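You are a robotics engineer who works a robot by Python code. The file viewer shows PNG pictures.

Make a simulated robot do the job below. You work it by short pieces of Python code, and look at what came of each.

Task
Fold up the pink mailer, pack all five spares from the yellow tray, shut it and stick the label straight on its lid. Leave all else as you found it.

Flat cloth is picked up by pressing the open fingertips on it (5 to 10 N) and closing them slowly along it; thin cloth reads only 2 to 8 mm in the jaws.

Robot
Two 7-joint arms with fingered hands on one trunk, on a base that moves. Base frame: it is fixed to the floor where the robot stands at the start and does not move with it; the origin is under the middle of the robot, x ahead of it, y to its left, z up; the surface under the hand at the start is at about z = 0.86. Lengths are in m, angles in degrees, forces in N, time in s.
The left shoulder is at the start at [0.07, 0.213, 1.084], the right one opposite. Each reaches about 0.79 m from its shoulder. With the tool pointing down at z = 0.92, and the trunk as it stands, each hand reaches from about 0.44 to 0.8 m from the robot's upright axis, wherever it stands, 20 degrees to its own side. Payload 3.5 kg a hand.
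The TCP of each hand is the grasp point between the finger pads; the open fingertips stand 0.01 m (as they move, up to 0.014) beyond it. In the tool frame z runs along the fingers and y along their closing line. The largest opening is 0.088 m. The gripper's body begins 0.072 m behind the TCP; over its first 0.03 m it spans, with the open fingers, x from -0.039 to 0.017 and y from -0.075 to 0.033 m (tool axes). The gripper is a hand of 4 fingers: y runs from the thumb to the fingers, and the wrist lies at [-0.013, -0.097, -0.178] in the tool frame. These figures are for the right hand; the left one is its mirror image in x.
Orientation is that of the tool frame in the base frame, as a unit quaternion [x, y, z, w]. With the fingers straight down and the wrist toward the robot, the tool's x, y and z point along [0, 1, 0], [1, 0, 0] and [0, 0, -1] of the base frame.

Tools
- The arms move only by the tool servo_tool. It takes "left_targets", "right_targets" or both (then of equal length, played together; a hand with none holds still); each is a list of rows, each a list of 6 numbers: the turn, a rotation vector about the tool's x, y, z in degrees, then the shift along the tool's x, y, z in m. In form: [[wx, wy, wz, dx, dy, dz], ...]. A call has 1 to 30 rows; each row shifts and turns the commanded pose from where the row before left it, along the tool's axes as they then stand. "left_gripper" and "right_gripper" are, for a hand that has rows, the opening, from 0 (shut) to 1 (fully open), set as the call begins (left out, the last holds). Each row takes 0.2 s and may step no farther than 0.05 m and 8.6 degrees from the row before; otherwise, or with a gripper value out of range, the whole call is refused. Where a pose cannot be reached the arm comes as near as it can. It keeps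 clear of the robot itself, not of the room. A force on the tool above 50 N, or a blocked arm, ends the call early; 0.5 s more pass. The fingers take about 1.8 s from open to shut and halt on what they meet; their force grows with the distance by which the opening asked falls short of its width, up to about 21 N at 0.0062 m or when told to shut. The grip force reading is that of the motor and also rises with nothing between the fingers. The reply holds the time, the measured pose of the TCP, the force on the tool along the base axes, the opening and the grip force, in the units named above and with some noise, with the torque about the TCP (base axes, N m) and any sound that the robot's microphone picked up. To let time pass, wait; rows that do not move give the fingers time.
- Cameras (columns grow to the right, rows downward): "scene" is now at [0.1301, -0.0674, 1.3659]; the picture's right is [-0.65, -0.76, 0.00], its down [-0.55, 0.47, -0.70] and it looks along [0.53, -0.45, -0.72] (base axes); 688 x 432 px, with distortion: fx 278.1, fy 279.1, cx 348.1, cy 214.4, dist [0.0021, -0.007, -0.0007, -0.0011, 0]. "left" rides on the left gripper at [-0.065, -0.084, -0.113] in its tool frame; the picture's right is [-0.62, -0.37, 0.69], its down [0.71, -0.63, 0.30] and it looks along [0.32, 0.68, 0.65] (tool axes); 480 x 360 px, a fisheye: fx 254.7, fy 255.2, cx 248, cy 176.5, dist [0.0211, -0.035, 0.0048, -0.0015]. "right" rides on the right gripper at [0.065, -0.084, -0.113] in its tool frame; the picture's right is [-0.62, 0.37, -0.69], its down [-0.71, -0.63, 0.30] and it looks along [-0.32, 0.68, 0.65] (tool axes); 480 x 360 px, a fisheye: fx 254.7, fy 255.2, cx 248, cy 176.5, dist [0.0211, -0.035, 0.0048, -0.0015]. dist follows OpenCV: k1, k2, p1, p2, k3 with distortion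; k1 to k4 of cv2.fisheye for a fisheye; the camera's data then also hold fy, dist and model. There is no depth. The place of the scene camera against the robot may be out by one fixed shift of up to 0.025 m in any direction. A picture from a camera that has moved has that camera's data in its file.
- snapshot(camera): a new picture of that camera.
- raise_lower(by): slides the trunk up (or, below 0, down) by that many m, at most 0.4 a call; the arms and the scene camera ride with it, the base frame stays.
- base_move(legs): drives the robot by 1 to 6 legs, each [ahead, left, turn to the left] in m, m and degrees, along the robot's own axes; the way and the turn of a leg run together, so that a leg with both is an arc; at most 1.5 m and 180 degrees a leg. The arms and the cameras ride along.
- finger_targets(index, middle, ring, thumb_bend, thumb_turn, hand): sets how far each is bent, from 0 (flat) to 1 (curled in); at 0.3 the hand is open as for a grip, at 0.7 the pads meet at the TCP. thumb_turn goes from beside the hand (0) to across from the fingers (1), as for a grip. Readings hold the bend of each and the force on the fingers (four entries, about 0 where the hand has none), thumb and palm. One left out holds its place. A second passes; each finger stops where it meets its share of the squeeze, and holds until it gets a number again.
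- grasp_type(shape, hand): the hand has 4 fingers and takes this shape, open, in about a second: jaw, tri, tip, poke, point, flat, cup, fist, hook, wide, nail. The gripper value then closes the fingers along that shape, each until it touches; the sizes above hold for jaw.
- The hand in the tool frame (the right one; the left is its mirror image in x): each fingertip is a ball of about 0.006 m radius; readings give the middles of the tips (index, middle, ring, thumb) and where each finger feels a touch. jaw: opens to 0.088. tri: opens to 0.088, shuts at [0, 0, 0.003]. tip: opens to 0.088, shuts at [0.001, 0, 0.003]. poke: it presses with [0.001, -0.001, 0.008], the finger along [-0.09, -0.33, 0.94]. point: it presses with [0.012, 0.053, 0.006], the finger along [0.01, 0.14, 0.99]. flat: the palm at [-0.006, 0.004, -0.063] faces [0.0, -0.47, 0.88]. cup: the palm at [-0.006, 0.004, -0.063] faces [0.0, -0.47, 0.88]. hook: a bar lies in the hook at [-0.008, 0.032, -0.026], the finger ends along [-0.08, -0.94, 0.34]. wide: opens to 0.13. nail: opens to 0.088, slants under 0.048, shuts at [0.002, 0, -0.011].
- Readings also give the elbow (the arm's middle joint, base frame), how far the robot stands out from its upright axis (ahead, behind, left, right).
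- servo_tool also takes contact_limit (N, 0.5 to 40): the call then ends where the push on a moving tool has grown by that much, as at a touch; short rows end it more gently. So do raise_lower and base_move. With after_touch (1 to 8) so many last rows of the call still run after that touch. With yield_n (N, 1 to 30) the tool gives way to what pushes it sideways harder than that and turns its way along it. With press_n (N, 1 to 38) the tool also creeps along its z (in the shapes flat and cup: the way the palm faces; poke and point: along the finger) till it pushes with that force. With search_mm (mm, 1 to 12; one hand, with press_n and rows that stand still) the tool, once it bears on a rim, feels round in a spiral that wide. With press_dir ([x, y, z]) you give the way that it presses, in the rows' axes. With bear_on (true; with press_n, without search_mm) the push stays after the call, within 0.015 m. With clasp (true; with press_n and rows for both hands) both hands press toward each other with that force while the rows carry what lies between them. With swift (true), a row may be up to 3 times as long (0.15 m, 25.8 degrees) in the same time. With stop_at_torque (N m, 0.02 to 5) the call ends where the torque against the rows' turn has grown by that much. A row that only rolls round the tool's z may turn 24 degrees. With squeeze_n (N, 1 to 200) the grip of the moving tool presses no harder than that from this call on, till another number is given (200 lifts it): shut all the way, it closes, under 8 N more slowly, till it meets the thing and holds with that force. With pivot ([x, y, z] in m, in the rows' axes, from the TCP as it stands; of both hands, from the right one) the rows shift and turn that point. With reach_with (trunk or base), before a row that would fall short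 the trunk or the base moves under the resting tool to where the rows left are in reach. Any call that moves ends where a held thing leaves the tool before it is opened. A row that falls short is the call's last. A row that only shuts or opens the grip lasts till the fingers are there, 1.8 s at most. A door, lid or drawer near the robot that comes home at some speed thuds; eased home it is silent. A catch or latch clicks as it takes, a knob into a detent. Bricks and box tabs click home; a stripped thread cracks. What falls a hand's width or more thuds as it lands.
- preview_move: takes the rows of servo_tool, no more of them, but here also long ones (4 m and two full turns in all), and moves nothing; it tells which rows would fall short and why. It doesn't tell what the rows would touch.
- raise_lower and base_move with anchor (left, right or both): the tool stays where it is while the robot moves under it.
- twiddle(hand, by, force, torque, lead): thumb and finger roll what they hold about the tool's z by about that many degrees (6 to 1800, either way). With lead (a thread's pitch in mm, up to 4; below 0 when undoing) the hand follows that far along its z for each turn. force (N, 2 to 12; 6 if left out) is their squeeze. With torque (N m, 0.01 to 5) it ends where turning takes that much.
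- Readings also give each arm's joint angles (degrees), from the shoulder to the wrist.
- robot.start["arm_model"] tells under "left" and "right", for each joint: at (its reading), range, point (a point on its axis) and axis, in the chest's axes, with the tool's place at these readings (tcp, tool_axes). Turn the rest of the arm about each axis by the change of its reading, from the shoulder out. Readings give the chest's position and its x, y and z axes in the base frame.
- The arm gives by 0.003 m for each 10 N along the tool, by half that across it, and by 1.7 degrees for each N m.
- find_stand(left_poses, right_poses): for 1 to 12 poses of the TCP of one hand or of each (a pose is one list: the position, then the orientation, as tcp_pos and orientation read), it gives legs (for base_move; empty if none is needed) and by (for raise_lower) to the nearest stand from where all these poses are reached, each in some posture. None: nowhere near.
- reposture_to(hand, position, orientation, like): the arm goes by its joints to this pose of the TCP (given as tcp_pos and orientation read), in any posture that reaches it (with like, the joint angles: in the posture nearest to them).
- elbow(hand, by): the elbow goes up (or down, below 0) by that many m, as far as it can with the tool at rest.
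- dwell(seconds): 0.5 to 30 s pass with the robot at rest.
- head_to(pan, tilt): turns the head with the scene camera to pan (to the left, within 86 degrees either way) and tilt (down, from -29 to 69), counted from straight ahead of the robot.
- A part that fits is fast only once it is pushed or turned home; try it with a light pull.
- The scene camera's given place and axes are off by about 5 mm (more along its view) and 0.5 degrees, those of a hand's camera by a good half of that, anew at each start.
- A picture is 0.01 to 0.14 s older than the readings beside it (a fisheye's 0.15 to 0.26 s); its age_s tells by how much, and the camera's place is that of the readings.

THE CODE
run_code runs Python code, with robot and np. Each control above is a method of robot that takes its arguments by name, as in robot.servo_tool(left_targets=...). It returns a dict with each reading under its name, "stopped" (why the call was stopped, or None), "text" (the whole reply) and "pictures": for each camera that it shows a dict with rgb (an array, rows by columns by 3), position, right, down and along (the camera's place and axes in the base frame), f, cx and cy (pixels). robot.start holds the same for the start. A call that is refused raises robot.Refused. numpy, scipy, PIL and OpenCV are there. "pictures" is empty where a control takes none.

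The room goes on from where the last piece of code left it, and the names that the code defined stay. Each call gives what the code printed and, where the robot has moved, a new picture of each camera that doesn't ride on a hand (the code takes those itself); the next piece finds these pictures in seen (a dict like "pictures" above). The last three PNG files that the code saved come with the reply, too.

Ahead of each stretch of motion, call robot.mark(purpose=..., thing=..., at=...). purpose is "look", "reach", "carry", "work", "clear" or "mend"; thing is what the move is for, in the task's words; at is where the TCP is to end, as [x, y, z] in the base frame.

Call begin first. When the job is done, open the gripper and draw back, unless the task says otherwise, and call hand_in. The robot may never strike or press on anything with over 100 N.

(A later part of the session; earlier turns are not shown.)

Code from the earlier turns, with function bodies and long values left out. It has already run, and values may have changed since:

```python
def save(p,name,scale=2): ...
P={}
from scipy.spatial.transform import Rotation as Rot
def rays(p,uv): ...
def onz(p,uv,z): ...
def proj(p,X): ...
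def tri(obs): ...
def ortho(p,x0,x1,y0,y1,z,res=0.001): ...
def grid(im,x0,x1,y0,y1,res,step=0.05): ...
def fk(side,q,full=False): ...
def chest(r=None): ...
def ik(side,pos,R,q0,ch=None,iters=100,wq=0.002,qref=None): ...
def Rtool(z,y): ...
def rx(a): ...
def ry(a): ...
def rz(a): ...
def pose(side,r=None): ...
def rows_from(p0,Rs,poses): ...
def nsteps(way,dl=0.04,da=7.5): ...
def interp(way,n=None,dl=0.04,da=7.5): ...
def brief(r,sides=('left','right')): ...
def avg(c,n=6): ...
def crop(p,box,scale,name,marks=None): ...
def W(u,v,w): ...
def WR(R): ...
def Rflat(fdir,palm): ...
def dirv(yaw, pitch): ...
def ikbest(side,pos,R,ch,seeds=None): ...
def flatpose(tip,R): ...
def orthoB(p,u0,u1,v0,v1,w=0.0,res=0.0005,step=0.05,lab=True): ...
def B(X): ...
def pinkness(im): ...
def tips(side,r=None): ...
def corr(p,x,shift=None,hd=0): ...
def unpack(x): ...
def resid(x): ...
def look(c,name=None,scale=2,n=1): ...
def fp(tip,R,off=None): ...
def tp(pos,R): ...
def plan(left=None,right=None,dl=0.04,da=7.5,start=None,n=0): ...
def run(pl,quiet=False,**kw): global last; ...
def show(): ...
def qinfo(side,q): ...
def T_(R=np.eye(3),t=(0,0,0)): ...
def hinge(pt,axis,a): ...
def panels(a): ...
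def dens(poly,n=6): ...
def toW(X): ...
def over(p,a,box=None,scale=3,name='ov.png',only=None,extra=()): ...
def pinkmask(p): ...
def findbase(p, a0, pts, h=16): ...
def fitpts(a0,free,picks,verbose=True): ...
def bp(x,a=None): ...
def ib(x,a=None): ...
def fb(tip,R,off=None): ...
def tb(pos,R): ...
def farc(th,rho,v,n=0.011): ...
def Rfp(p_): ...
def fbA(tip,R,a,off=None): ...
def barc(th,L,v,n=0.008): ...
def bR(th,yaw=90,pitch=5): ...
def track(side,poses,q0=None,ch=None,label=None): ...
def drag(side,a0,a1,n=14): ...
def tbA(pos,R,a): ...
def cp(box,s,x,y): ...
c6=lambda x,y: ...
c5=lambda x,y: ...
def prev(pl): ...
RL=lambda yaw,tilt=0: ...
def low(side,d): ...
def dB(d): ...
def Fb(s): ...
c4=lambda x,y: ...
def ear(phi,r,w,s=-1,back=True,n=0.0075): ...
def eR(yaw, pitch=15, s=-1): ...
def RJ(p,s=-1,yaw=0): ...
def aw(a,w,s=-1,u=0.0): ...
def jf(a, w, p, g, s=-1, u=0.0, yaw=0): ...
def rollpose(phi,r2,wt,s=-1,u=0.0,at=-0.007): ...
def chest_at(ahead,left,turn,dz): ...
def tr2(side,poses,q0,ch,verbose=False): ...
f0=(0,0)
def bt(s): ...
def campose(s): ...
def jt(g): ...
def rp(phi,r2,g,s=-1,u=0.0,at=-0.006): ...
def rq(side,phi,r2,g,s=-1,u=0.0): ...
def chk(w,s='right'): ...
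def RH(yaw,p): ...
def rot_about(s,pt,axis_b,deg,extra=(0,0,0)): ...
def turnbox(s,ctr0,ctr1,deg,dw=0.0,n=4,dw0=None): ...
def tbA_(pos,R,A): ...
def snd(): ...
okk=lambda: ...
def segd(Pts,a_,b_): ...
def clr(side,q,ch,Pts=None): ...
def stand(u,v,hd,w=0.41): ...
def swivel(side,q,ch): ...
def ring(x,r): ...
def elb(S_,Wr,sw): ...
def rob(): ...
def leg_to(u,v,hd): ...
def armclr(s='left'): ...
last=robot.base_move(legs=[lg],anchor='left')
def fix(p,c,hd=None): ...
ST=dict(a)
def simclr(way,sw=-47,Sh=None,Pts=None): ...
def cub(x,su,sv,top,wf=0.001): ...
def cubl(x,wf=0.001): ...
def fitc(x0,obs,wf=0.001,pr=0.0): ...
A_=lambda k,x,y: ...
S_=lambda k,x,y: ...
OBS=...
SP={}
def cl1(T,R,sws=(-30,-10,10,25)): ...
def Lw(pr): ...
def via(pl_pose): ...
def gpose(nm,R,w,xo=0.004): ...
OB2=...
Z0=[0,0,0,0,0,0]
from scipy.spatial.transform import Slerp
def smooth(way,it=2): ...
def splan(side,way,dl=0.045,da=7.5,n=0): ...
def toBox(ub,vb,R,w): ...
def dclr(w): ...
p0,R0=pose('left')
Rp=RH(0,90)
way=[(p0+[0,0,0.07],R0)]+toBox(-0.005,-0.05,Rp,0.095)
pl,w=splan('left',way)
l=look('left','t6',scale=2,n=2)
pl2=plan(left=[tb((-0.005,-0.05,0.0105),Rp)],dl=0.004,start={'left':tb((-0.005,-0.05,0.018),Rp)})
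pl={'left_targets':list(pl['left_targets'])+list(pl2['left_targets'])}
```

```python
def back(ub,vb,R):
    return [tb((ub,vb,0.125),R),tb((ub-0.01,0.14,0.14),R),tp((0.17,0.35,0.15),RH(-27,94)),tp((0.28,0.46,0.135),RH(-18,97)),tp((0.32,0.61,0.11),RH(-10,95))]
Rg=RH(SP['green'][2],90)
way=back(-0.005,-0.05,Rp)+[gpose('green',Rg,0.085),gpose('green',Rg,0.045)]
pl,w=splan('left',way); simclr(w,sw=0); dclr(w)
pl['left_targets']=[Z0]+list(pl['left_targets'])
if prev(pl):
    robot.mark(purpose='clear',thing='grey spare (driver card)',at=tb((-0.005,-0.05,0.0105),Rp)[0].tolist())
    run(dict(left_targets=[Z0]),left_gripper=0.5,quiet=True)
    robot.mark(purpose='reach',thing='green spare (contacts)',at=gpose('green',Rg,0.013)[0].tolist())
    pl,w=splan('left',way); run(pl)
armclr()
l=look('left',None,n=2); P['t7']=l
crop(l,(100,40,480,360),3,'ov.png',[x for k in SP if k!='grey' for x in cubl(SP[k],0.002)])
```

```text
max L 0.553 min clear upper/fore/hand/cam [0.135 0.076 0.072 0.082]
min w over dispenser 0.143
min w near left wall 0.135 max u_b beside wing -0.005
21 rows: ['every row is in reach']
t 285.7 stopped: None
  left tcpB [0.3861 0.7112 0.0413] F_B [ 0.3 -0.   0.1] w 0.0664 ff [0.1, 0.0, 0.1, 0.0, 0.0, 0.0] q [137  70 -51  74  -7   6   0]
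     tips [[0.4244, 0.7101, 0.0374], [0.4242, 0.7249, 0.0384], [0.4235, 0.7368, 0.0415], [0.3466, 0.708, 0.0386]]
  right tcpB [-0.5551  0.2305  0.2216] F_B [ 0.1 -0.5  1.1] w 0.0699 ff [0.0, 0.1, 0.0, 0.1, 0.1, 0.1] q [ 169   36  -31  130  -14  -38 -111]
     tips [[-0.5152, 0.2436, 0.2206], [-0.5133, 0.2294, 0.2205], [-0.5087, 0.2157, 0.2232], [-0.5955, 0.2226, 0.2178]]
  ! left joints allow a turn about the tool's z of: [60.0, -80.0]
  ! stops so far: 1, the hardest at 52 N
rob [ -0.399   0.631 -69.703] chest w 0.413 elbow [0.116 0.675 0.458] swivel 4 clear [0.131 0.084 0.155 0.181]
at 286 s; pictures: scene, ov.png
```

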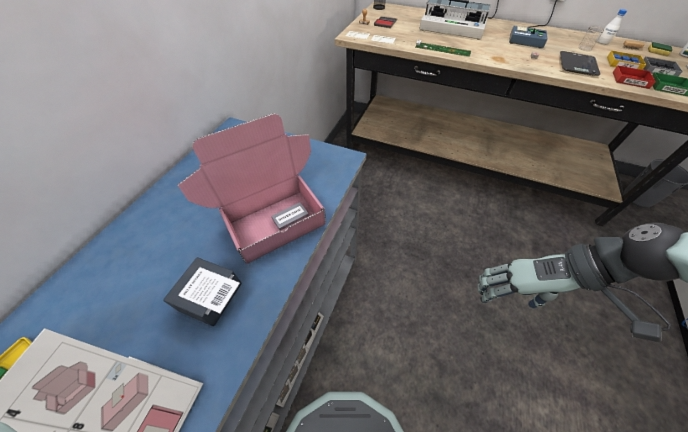

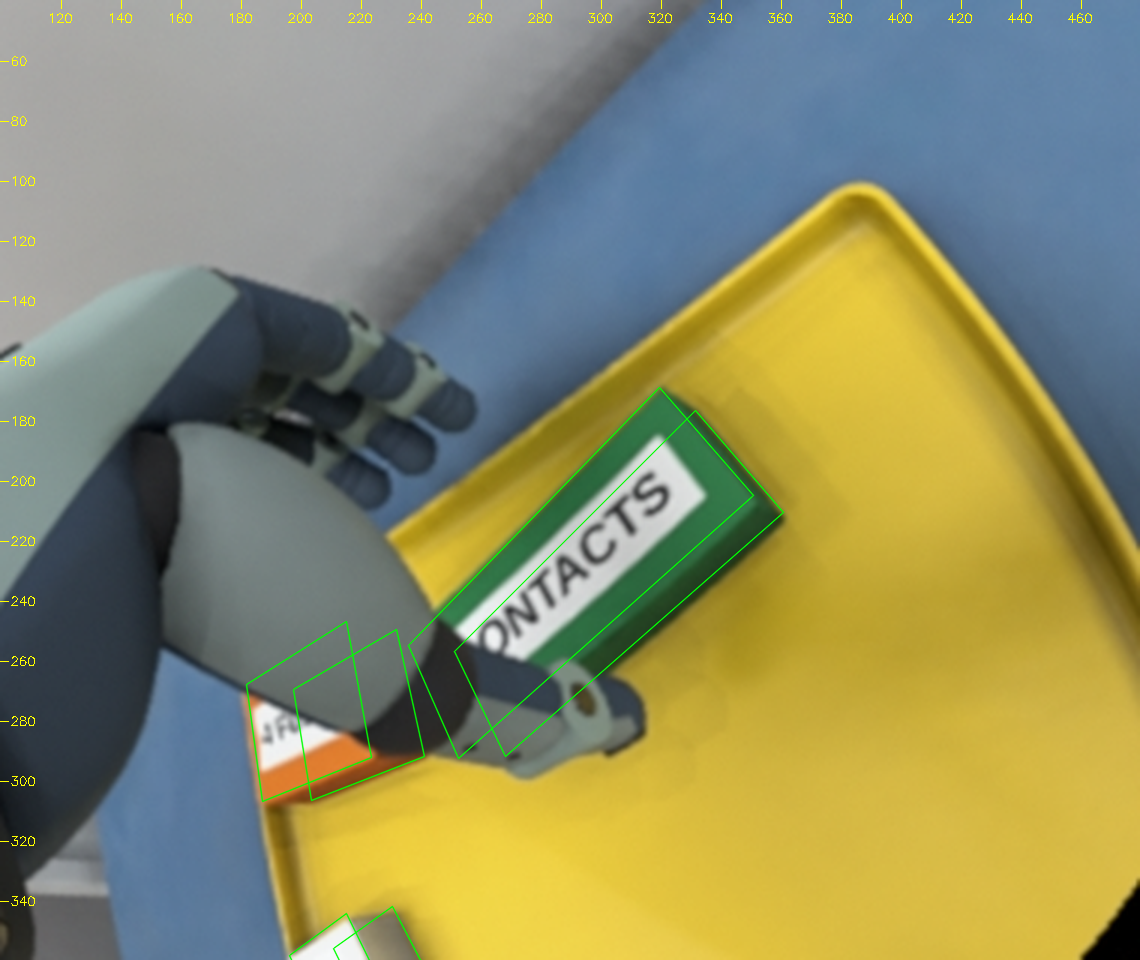

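```python
def grab(nm,R,op,w=0.0135,xo=0.004,sq=10):
    pl=plan(left=[gpose(nm,R,w,xo)],dl=0.01); run(pl,left_gripper=op/0.13,quiet=True)
    f=np.array(last['left_finger forces']); print('down',B(pose('left')[0]).round(4),f,last['left_ft_force'])
    if f.max()>1.0: return False
    run(dict(left_targets=[Z0]),left_gripper=0.0,squeeze_n=sq,quiet=True)
    print('shut',last['left_width'],last['left_finger forces']); return last['left_width']>0.02
def carry(nm,ub,vb,w,R,lift=0.07):
    p0,R0=pose('left')
    way=[(p0+[0,0,lift],R0)]+toBox(ub,vb,R,0.09)
    pl,w_=splan('left',way); o=simclr(w_,sw=0); dclr(w_)
    robot.mark(purpose='carry',thing=nm,at=tb((ub,vb,w),R)[0].tolist())
    if o[:,1:].min()>0.03 and prev(pl): run(pl); return True
if grab('green',Rg,0.047):
    carry('green spare (contacts)',0.024,0.05,0.013,Rp)
    print(bt('left'))
    l=look('left',None,n=2); P['t8']=l
    over(l,ST,scale=3,name='ov.png',only=['base','front','back','inL','inR','sideR','sideL','lid'])
```

```text
down [0.3843 0.7122 0.0123] [0.  0.1 0.  0.  0.  0. ] [0.5, -0.9, -0.7]
shut 0.029 [5.5, 2.8, 1.5, 0.0, 9.8, 0.0]
max L 0.506 min clear upper/fore/hand/cam [0.125 0.075 0.071 0.077]
min w over dispenser 0.144
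min w near left wall 0.127 max u_b beside wing 0.024
17 rows: ['every row is in reach']
t 292.2 stopped: None
  left tcpB [0.0756 0.1291 0.0848] F_B [ 0.3  0.1 -1.2] w 0.0284 ff [5.6, 2.8, 0.9, 0.0, 9.2, 0.1] q [111  -3  -2  77  18  -3  31]
     tips [[0.0894, 0.1132, 0.0817], [0.097, 0.1244, 0.0804], [0.1057, 0.1367, 0.0846], [0.0575, 0.1426, 0.0828]]
  right tcpB [-0.5557  0.2299  0.2212] F_B [ 1.1 -0.9 -0.1] w 0.0699 ff [0.0, 0.0, 0.0, 0.0, 0.0, 0.0] q [ 170   36  -32  130  -14  -39 -112]
     tips [[-0.5159, 0.2429, 0.2203], [-0.514, 0.2287, 0.2201], [-0.5094, 0.215, 0.2228], [-0.5962, 0.222, 0.2173]]
  ! left joints allow a turn about the tool's z of: [90.0, -60.0]
  ! stops so far: 1, the hardest at 52 N
[[0.0457, 0.0431, 0.0817], [0.0452, 0.0567, 0.0804], [0.0449, 0.0717, 0.0846], [0.0025, 0.048, 0.0828]]
at 292 s; pictures: scene, ov.png
```

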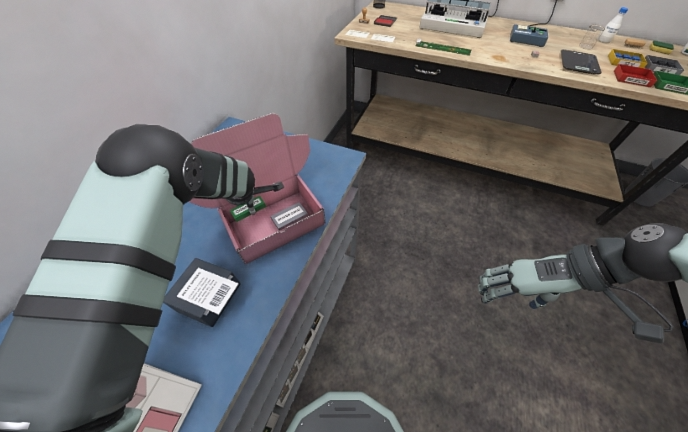

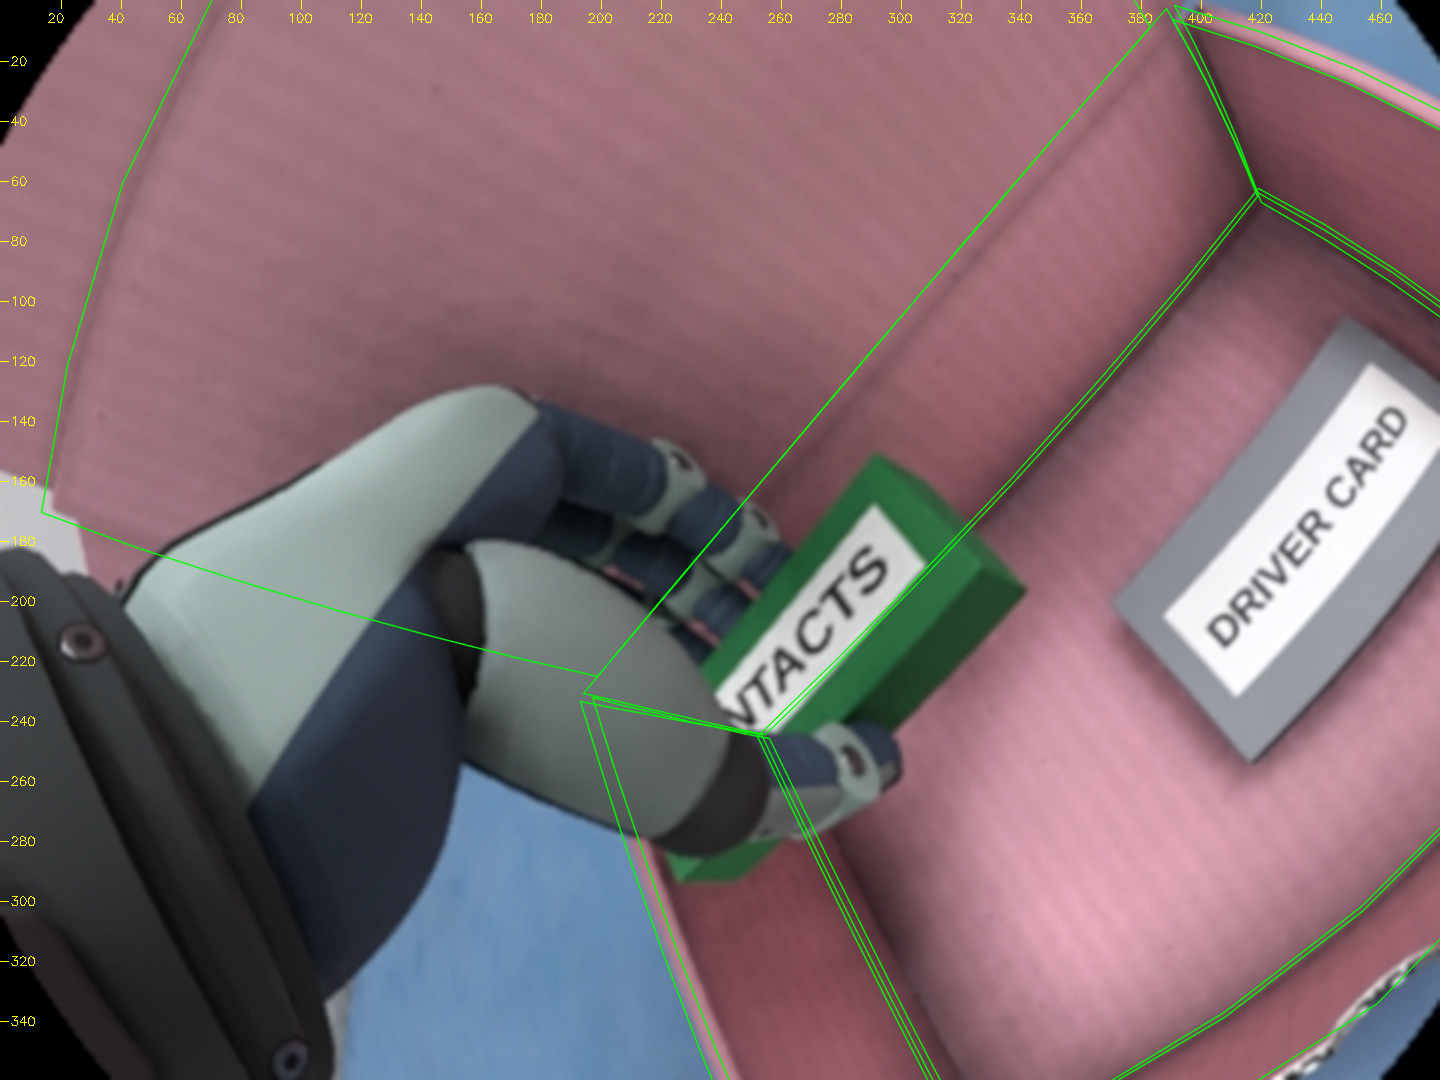

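```python
l=P['t8']
print('grey corners',[ib(B(onz(l,cp(f0,3,x,y),W(0,0,0.0125)[2]))).round(4) for x,y in [(1110,604),(1252,764),(1347,316)]])
t1=P['t1']; t7=P['t7']
for ww in (0.012,0.016):
    print('rim t1',[B(onz(t1,cp(f0,3,x,y),W(0,0,ww)[2])).round(3) for x,y in [(989,316),(860,500),(728,678),(795,770),(1012,1028)]])
    print('rim t7',[B(onz(t7,cp((100,40),3,x,y),W(0,0,ww)[2])).round(3) for x,y in [(858,183),(600,370),(400,525),(262,820),(290,950)]])
print([cub(SP['orange'],a_,b_,1,0.002).round(3) for a_ in (1,-1) for b_ in (1,-1)])
def place(ub,vb,w,R,op):
    pa=tb((ub,vb,w+0.008),R)
    pl={'left_targets':list(plan(left=[pa],dl=0.03)['left_targets'])+list(plan(left=[tb((ub,vb,w),R)],dl=0.004,start={'left':pa})['left_targets'])}
    if not prev(pl): return False
    run(pl,quiet=True); print('set',ib(B(pose('left')[0])).round(4),last['left_ft_force'],last['stopped'])
    return last['stopped'] is None
def release(nm,op):
    robot.mark(purpose='clear',thing=nm,at=pose('left')[0].tolist())
    run(dict(left_targets=[Z0]),left_gripper=op/0.13,quiet=True)
place(0.024,0.05,0.012,Rp,0)
```

```text
grey corners [array([[0.0221, 0.0024, 0.0125]]), array([[-0.0328,  0.0004,  0.0125]]), array([[ 0.0245, -0.097 ,  0.0125]])]
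rim t1 [array([[0.41 , 0.61 , 0.012]]), array([[0.425, 0.722, 0.012]]), array([[0.442, 0.842, 0.012]]), array([[0.376, 0.853, 0.012]]), array([[0.211, 0.875, 0.012]])]
rim t7 [array([[0.41 , 0.61 , 0.012]]), array([[0.424, 0.683, 0.012]]), array([[0.433, 0.756, 0.012]]), array([[0.383, 0.853, 0.012]]), array([[0.339, 0.858, 0.012]])]
rim t1 [array([[0.407, 0.611, 0.016]]), array([[0.422, 0.721, 0.016]]), array([[0.439, 0.84 , 0.016]]), array([[0.374, 0.851, 0.016]]), array([[0.211, 0.873, 0.016]])]
rim t7 [array([[0.407, 0.611, 0.016]]), array([[0.421, 0.682, 0.016]]), array([[0.43 , 0.752, 0.016]]), array([[0.381, 0.847, 0.016]]), array([[0.338, 0.852, 0.016]])]
[array([0.423, 0.832, 0.021]), array([0.414, 0.778, 0.021]), array([0.384, 0.838, 0.021]), array([0.376, 0.784, 0.021])]
5 rows: ['every row is in reach']
set [0.0257 0.0518 0.0155] [-1.4, 0.0, -0.8] None
at 294 s; pictures: scene
```

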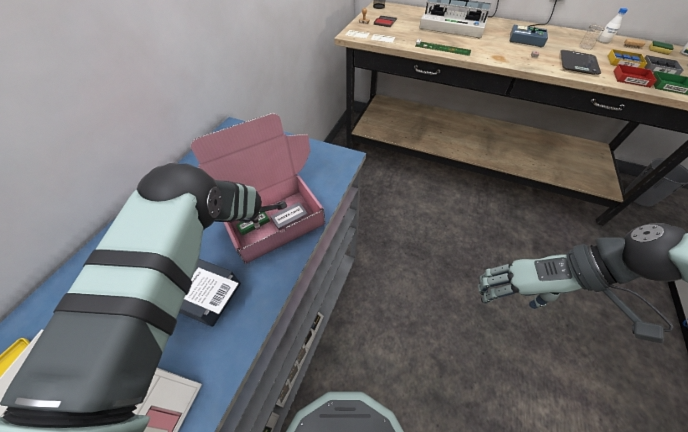

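```python
run(plan(left=[tb((0.024,0.0505,0.0118),Rp)]),quiet=True); print(ib(B(pose('left')[0])).round(4),last['left_ft_force'])
release('green spare (contacts)',0.045)
Ro=RH(SP['orange'][2],90)
way=back(0.022,0.05,Rp)[:-1]+[tp((0.33,0.62,0.11),RH(-10,95)),gpose('orange',Ro,0.085),gpose('orange',Ro,0.047)]
pl,w=splan('left',way); o=simclr(w,sw=0); dclr(w)
robot.mark(purpose='reach',thing='orange spare (fuses)',at=gpose('orange',Ro,0.018)[0].tolist())
if o[:,1:].min()>0.03 and prev(pl): run(pl)
armclr()
l=look('left',None,n=2); P['t9']=l
crop(l,(140,60,420,360),4,'ov.png',[x for k in ('orange','white') for x in cubl(SP[k],0.002)])
```

```text
[0.0257 0.0501 0.0135] [0.1, 0.8, 1.4]
max L 0.546 min clear upper/fore/hand/cam [0.101 0.076 0.072 0.085]
min w over dispenser 0.144
min w near left wall 0.124 max u_b beside wing 0.024
20 rows: ['every row is in reach']
t 301.8 stopped: None
  left tcpB [0.3998 0.8026 0.045 ] F_B [-0.3 -0.2  0.8] w 0.0454 ff [0.0, 0.1, 0.1, 0.0, 0.0, 0.0] q [149  85 -78  51 -32  -4  -8]
     tips [[0.4272, 0.7935, 0.0416], [0.43, 0.8073, 0.0415], [0.431, 0.8222, 0.0447], [0.3716, 0.8073, 0.0412]]
  right tcpB [-0.5552  0.2307  0.2218] F_B [ 0.3 -0.2 -0.2] w 0.0699 ff [0.0, 0.0, 0.0, 0.0, 0.1, 0.0] q [ 169   36  -31  130  -14  -39 -111]
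     tips [[-0.5153, 0.2437, 0.2208], [-0.5135, 0.2295, 0.2207], [-0.5089, 0.2158, 0.2235], [-0.5956, 0.2229, 0.2179]]
  ! left joints allow a turn about the tool's z of: [10.0, -60.0]
  ! stops so far: 1, the hardest at 52 N
rob [ -0.399   0.631 -69.703] chest w 0.412 elbow [0.104 0.738 0.408] swivel 8 clear [0.087 0.07  0.18  0.192]
at 302 s; pictures: scene, ov.png
```

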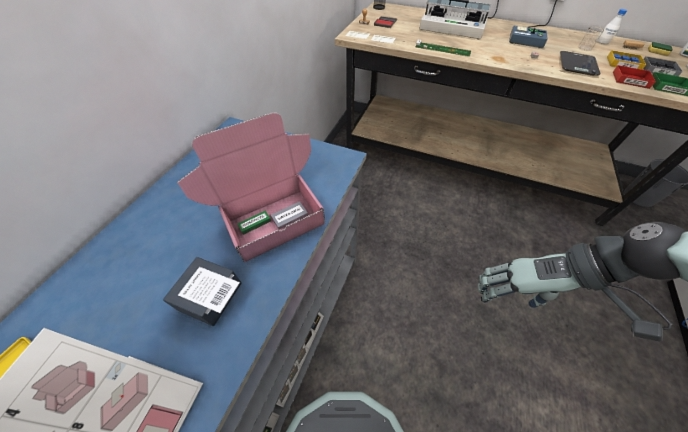

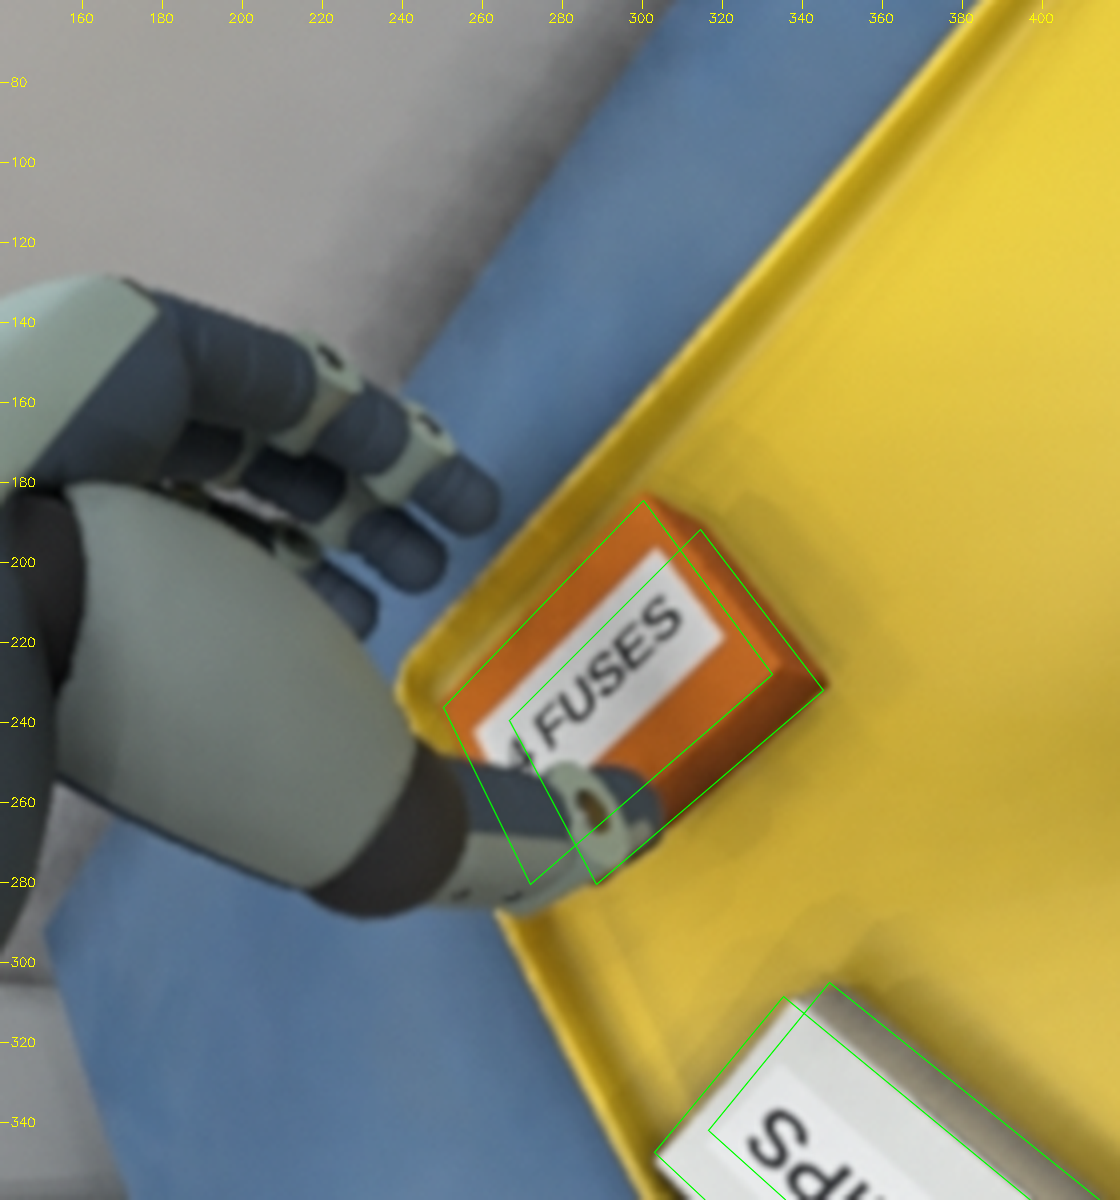

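```python
l=P['t9']; bx=(140,60)
ob=[o for o in OBS['orange'] if o[0] is P['t1']]+[(l,k,np.array(cp(bx,4,x,y))) for k,x,y in [((1,-1,1),646,491),((-1,-1,1),779,665),((1,1,1),440,702),((-1,-1,0),829,683)]]+[(P['t7'],k,np.array(cp((100,40),3,x,y))) for k,x,y in [((-1,1,1),262,803),((1,1,1),243,690)]]
SP['orange']=fitc(SP['orange'],ob,0.002)
g=SP['orange']; loc=lambda X:(rz(-g[2])@(np.array(X).ravel()-[g[0],g[1],0])).round(4)
print('rim outer',[loc(B(onz(l,cp(bx,4,x,y),W(0,0,0.013)[2]))) for x,y in [(640,390),(500,550),(405,660)]])
print('rim inner top',[loc(B(onz(l,cp(bx,4,x,y),W(0,0,0.013)[2]))) for x,y in [(648,397),(508,556)]])
print('rim foot',[loc(B(onz(l,cp(bx,4,x,y),W(0,0,0.002)[2]))) for x,y in [(665,412),(545,545)]])
print('tips',[loc(x) for x in B(tips('left'))])
```

```text
[ 0.3992  0.8073 -8.4463  0.0393  0.0553  0.0192] res 2.1
rim outer [array([ 0.0425, -0.0367,  0.013 ]), array([0.0419, 0.0047, 0.013 ]), array([0.0406, 0.0362, 0.013 ])]
rim inner top [array([ 0.04 , -0.037,  0.013]), array([0.0393, 0.0039, 0.013 ])]
rim foot [array([ 0.0435, -0.0355,  0.002 ]), array([0.0433, 0.0008, 0.002 ])]
tips [array([ 0.0297, -0.0096,  0.0416]), array([0.0305, 0.0045, 0.0415]), array([0.0293, 0.0193, 0.0447]), array([-0.0273, -0.004 ,  0.0412])]
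at 302 s; pictures: none, as the robot has not moved
```

```python
Ro=RH(SP['orange'][2],90)
if grab('orange',Ro,0.0495,w=0.0155):
    wg=B(pose('left')[0])[2]
    carry('orange spare (fuses)',-0.027,0.052,wg,Rp)
    print(bt('left'))
    l=look('left',None,n=2); P['t10']=l
    over(l,ST,scale=3,name='ov.png',only=['base','front','back','inL','inR','sideR','sideL','lid'])
```

```text
down [0.3972 0.8055 0.0134] [0.  0.1 0.  0.  0.1 0. ] [0.3, 0.3, 0.4]
shut 0.0342 [5.8, 2.9, 1.6, 0.1, 10.4, 0.0]
max L 0.549 min clear upper/fore/hand/cam [0.091 0.072 0.071 0.077]
min w over dispenser 0.142
min w near left wall 0.127 max u_b beside wing -0.027
19 rows: ['every row is in reach']
t 309.3 stopped: None
  left tcpB [0.0365 0.1597 0.0954] F_B [ 0.4 -0.4  0. ] w 0.034 ff [5.7, 2.7, 0.9, 0.1, 9.4, 0.0] q [117  -8  -1  91  19   3  37]
     tips [[0.0512, 0.1427, 0.0915], [0.0608, 0.1548, 0.0918], [0.0679, 0.1644, 0.0962], [0.0161, 0.1741, 0.0942]]
  right tcpB [-0.5582  0.2302  0.2216] F_B [-0.4 -0.3 -0.1] w 0.0699 ff [0.1, 0.1, 0.0, 0.1, 0.1, 0.0] q [ 169   36  -31  130  -14  -39 -112]
     tips [[-0.5183, 0.2432, 0.2207], [-0.5165, 0.2289, 0.2206], [-0.5119, 0.2152, 0.2234], [-0.5986, 0.2224, 0.2176]]
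  ! left joints allow a turn about the tool's z of: [110.0, -90.0]
  ! stops so far: 1, the hardest at 52 N
[[-0.0026, 0.0444, 0.0915], [-0.002, 0.0598, 0.0918], [-0.002, 0.0717, 0.0962], [-0.0495, 0.0489, 0.0942]]
at 309 s; pictures: scene, ov.png
```

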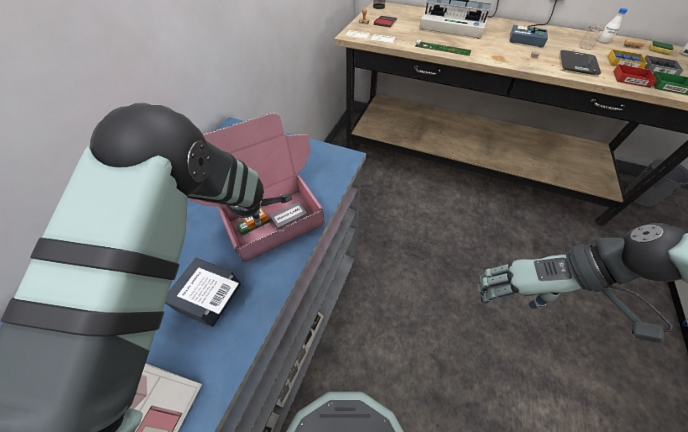

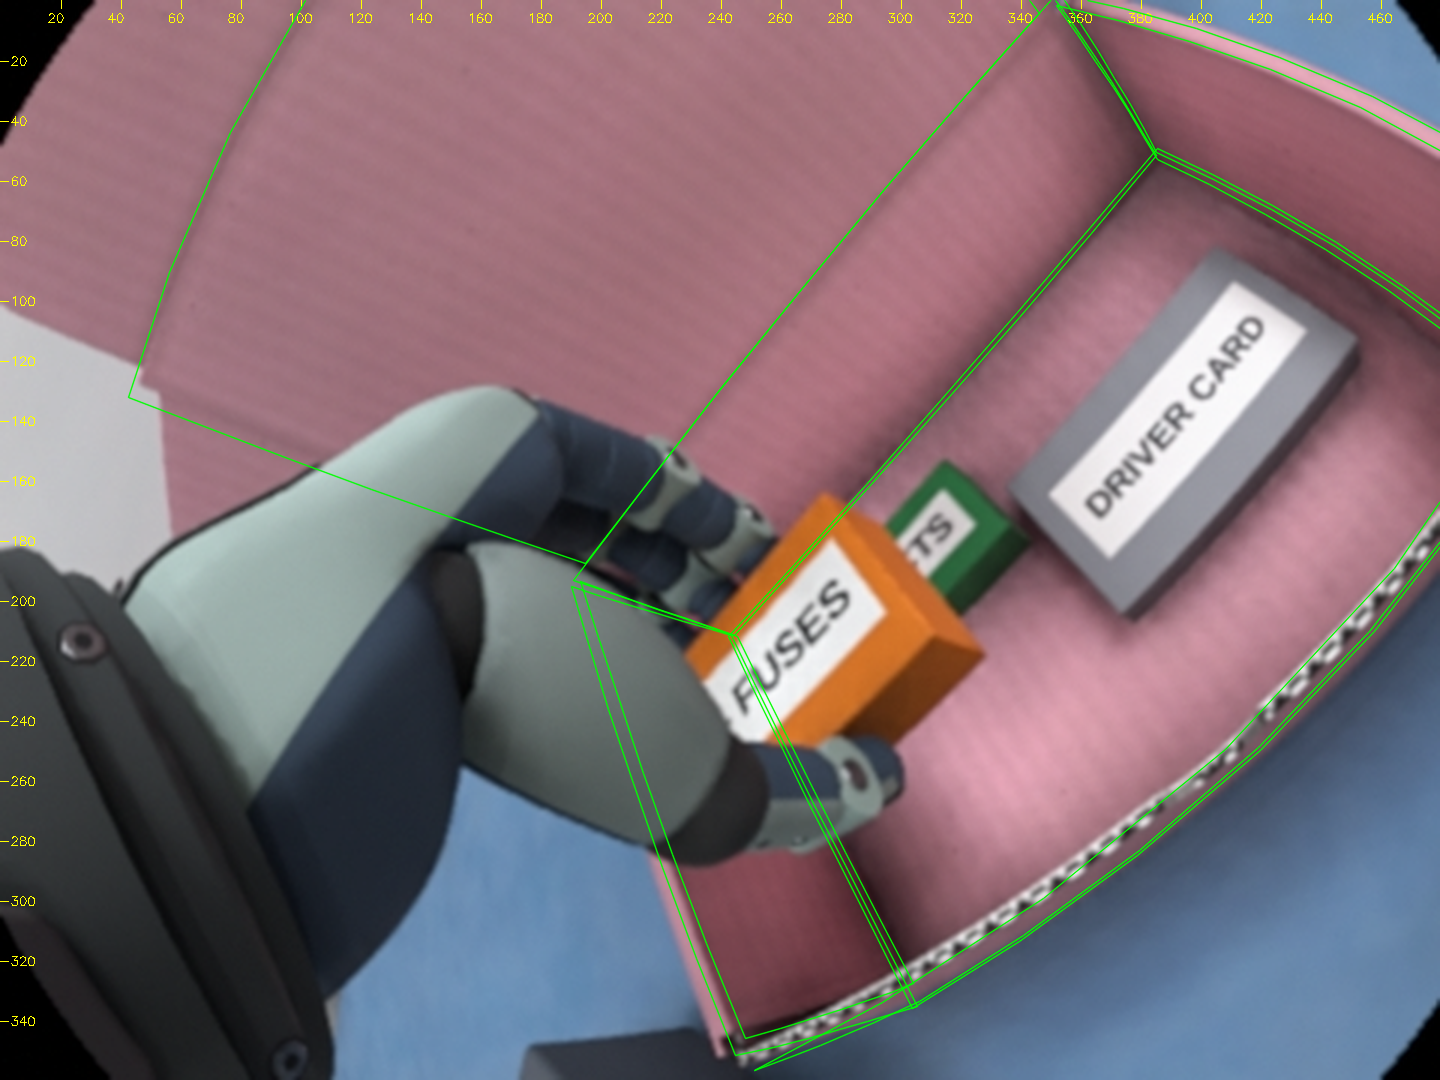

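```python
l=P['t10']
print('green',[ib(B(onz(l,cp(f0,3,x,y),W(0,0,0.018)[2]))).round(4) for x,y in [(945,458),(1010,528)]])
if place(-0.029,0.052,0.0132,Rp,0):
    pb=ib(B(pose('left')[0])).ravel()
    if pb[2]>0.016: run(plan(left=[tb((-0.029,0.052,0.0135),Rp)]),quiet=True); print(ib(B(pose('left')[0])).round(4),last['left_ft_force'])
    release('orange spare (fuses)',0.046)
    Rw=RH(SP['white'][2],92)
    way=back(-0.029,0.052,Rp)[:-1]+[tp((0.33,0.62,0.11),RH(-8,97)),gpose('white',RH(SP['white'][2],95),0.09,0.008),gpose('white',Rw,0.05,0.008)]
    pl,w=splan('left',way); o=simclr(w,sw=5); dclr(w)
    robot.mark(purpose='reach',thing='white spare (lamps)',at=gpose('white',Rw,0.014,0.008)[0].tolist())
    if o[:,1:].min()>0.03 and prev(pl):
        r_=pl['left_targets']
        run(dict(left_targets=r_[:3]),quiet=True)
        run(dict(left_targets=r_[3:]),left_gripper=0.076/0.13)
    armclr()
    l=look('left',None,n=2); P['t11']=l
    crop(l,(140,60,480,360),4,'ov.png',[x for k in ('blue','white') for x in cubl(SP[k],0.002)])
```

```text
green [array([[0.0459, 0.0113, 0.018 ]]), array([[0.0109, 0.011 , 0.018 ]])]
5 rows: ['every row is in reach']
set [-0.031   0.0543  0.0129] [-1.4, 0.4, 3.5] None
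max L 0.472 min clear upper/fore/hand/cam [0.158 0.061 0.073 0.089]
min w over dispenser 0.142
min w near left wall 0.125 max u_b beside wing -0.03
20 rows: ['every row is in reach']
t 318.3 stopped: None
  left tcpB [0.3101 0.8176 0.0456] F_B [ 0.1 -0.5  0.1] w 0.0767 ff [0.0, 0.1, 0.1, 0.0, 0.0, 0.0] q [147  70 -82  86 -26  15   1]
     tips [[0.3544, 0.8191, 0.0397], [0.3523, 0.8346, 0.0396], [0.3507, 0.8468, 0.0431], [0.2647, 0.8107, 0.044]]
  right tcpB [-0.5548  0.2305  0.2227] F_B [-0.3 -0.8  0. ] w 0.0699 ff [0.0, 0.1, 0.0, 0.1, 0.0, 0.1] q [ 169   36  -31  130  -14  -39 -111]
     tips [[-0.515, 0.2434, 0.2217], [-0.5131, 0.2292, 0.2216], [-0.5085, 0.2155, 0.2244], [-0.5953, 0.2227, 0.2188]]
  ! left joints allow a turn about the tool's z of: [50.0, -70.0]
  ! stops so far: 1, the hardest at 52 N
rob [ -0.399   0.631 -69.703] chest w 0.412 elbow [0.109 0.7   0.472] swivel 20 clear [0.14  0.059 0.095 0.126]
at 318 s; pictures: scene, ov.png
```

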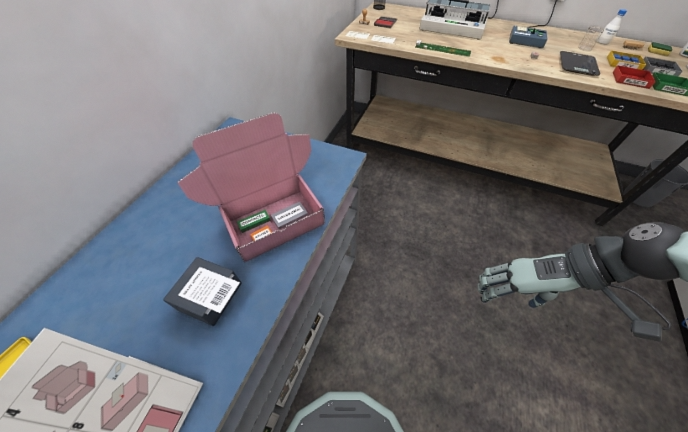

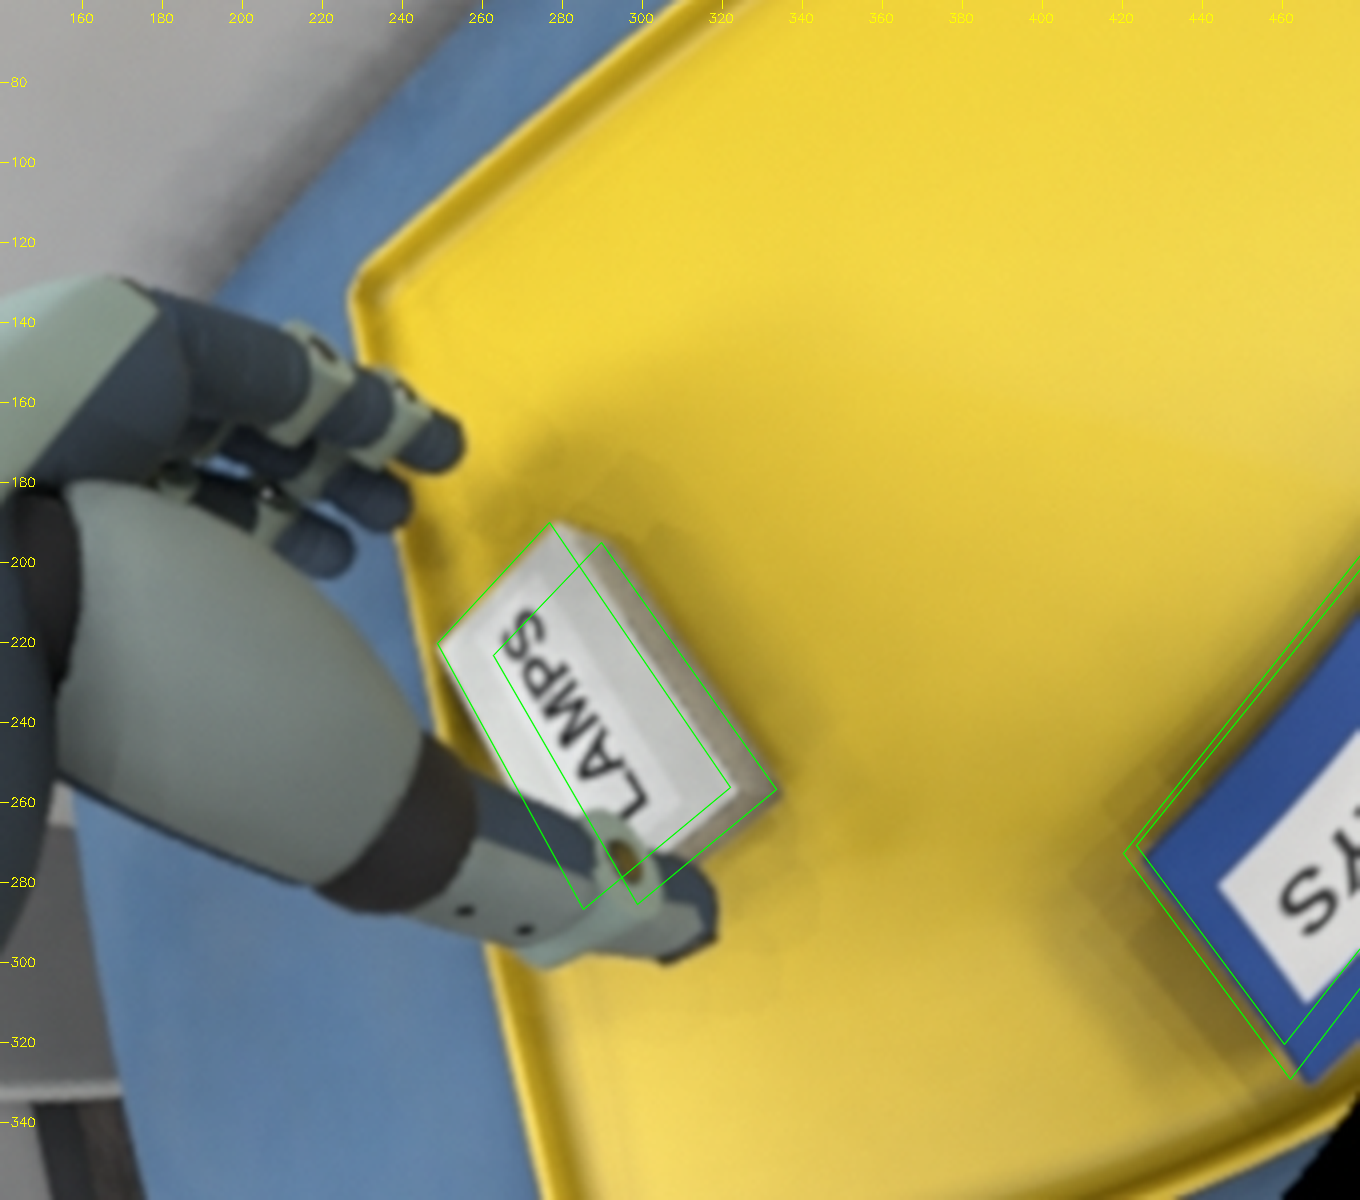

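```python
l=P['t11']; bx=(140,60)
ob=OB2['white']+[(l,k,np.array(cp(bx,4,x,y))) for k,x,y in [((1,-1,1),557,521),((1,1,1),438,646),((-1,-1,1),738,792),((-1,-1,0),783,795)]]
SP['white']=fitc(SP['white'],ob,0.002)
ob=OB2['blue']+[(l,k,np.array(cp(bx,4,x,y))) for k,x,y in [((1,1,1),1143,856),((-1,1,1),1310,1084)]]+[(P['t4'],k,np.array(cp(f0,3,x,y))) for k,x,y in [((1,-1,1),1138,620),((-1,-1,1),1396,735),((1,1,1),906,1038)]]
SP['blue']=fitc(SP['blue'],ob,0.002)
print('rim outer',[B(onz(l,cp(bx,4,x,y),W(0,0,0.013)[2])).round(4) for x,y in [(348,298),(399,545),(432,720),(486,960)]])
print('rim inner',[B(onz(l,cp(bx,4,x,y),W(0,0,0.013)[2])).round(4) for x,y in [(360,305),(411,545),(444,720),(499,960)]])
print('near rim',[B(onz(P['t4'],cp(f0,3,x,y),W(0,0,0.013)[2])).round(4) for x,y in [(1436,975),(1330,1075)]],[B(onz(P['t1'],cp(f0,3,x,y),W(0,0,0.013)[2])).round(4) for x,y in [(1400,612),(1215,830),(1020,1025)]])
T=np.array(last['left_fingertips']); T[:3,1]-=0.002; T[3,1]+=0.002
for yw,xo in ((9,0.008),(5,0.008),(5,0.009),(2,0.008)):
    p_,R_=gpose('white',RH(yw,91),0.015,xo); print(yw,xo,B(p_+T@R_.T).round(4).tolist())
```

```text
[0.3088 0.8275 8.5219 0.0601 0.034  0.0165] res 1.6
[ 0.2298  0.7201 10.7267  0.039   0.0687  0.0274] res 1.5
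rim outer [array([[0.4388, 0.8439, 0.013 ]]), array([[0.3659, 0.854 , 0.013 ]]), array([[0.3264, 0.8606, 0.013 ]]), array([[0.2782, 0.867 , 0.013 ]])]
rim inner [array([[0.4331, 0.8412, 0.013 ]]), array([[0.3637, 0.851 , 0.013 ]]), array([[0.3248, 0.8578, 0.013 ]]), array([[0.277 , 0.8641, 0.013 ]])]
near rim [array([[0.1883, 0.7031, 0.013 ]]), array([[0.1908, 0.7227, 0.013 ]])] [array([[0.1781, 0.6449, 0.013 ]]), array([[0.1983, 0.7528, 0.013 ]]), array([[0.2091, 0.8706, 0.013 ]])]
9 0.008 [[0.3524, 0.8212, 0.0099], [0.3502, 0.8367, 0.0098], [0.3485, 0.8489, 0.0133], [0.2667, 0.8127, 0.0125]]
5 0.008 [[0.3518, 0.8182, 0.0099], [0.3508, 0.8338, 0.0098], [0.3499, 0.846, 0.0133], [0.2658, 0.8157, 0.0125]]
5 0.009 [[0.3519, 0.8172, 0.0099], [0.3509, 0.8328, 0.0098], [0.35, 0.845, 0.0133], [0.2659, 0.8147, 0.0125]]
2 0.008 [[0.3513, 0.816, 0.0099], [0.351, 0.8316, 0.0098], [0.3508, 0.8439, 0.0133], [0.2652, 0.818, 0.0125]]
at 318 s; pictures: none, as the robot has not moved
```

```python
Rw=RH(5,91)
if grab('white',Rw,0.073,w=0.0155,xo=0.0075):
    wg=B(pose('left')[0])[2]
    carry('white spare (lamps)',-0.005,-0.075,wg+0.011,RH(0,90))
    print(bt('left'))
    l=look('left',None,n=2); P['t12']=l
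    over(l,ST,scale=3,name='ov.png',only=['base','front','back','inL','inR','sideR','sideL','lid'])
```

```text
down [0.3118 0.8196 0.0162] [0.1 0.  0.  0.  0.  0.1] [-0.2, 0.2, 0.1]
shut 0.0574 [2.3, 1.5, 1.9, 0.0, 5.9, 0.0]
max L 0.551 min clear upper/fore/hand/cam [0.149 0.053 0.071 0.076]
min w over dispenser 0.143
min w near left wall 0.136 max u_b beside wing -0.005
22 rows: ['every row is in reach']
t 326.3 stopped: None
  left tcpB [-0.0228  0.0489  0.0928] F_B [-0.3  0.2 -0.5] w 0.0568 ff [4.1, 3.1, 1.3, 0.1, 8.5, 0.0] q [103 -16  -1  56  24 -19  37]
     tips [[0.0009, 0.0254, 0.0886], [0.0081, 0.0368, 0.0897], [0.0171, 0.048, 0.091], [-0.0504, 0.0696, 0.0896]]
  right tcpB [-0.5564  0.2303  0.2209] F_B [0.5 0.2 0. ] w 0.0699 ff [0.1, 0.1, 0.0, 0.0, 0.0, 0.0] q [ 169   36  -31  130  -14  -38 -112]
     tips [[-0.5166, 0.2434, 0.2199], [-0.5147, 0.2292, 0.2198], [-0.5101, 0.2154, 0.2226], [-0.5969, 0.2224, 0.217]]
  ! left joints allow a turn about the tool's z of: [90.0, -30.0]
  ! stops so far: 1, the hardest at 52 N
[[0.0261, -0.08, 0.0886], [0.0252, -0.0666, 0.0897], [0.0258, -0.0522, 0.091], [-0.0414, -0.0747, 0.0896]]
at 326 s; pictures: scene, ov.png
```

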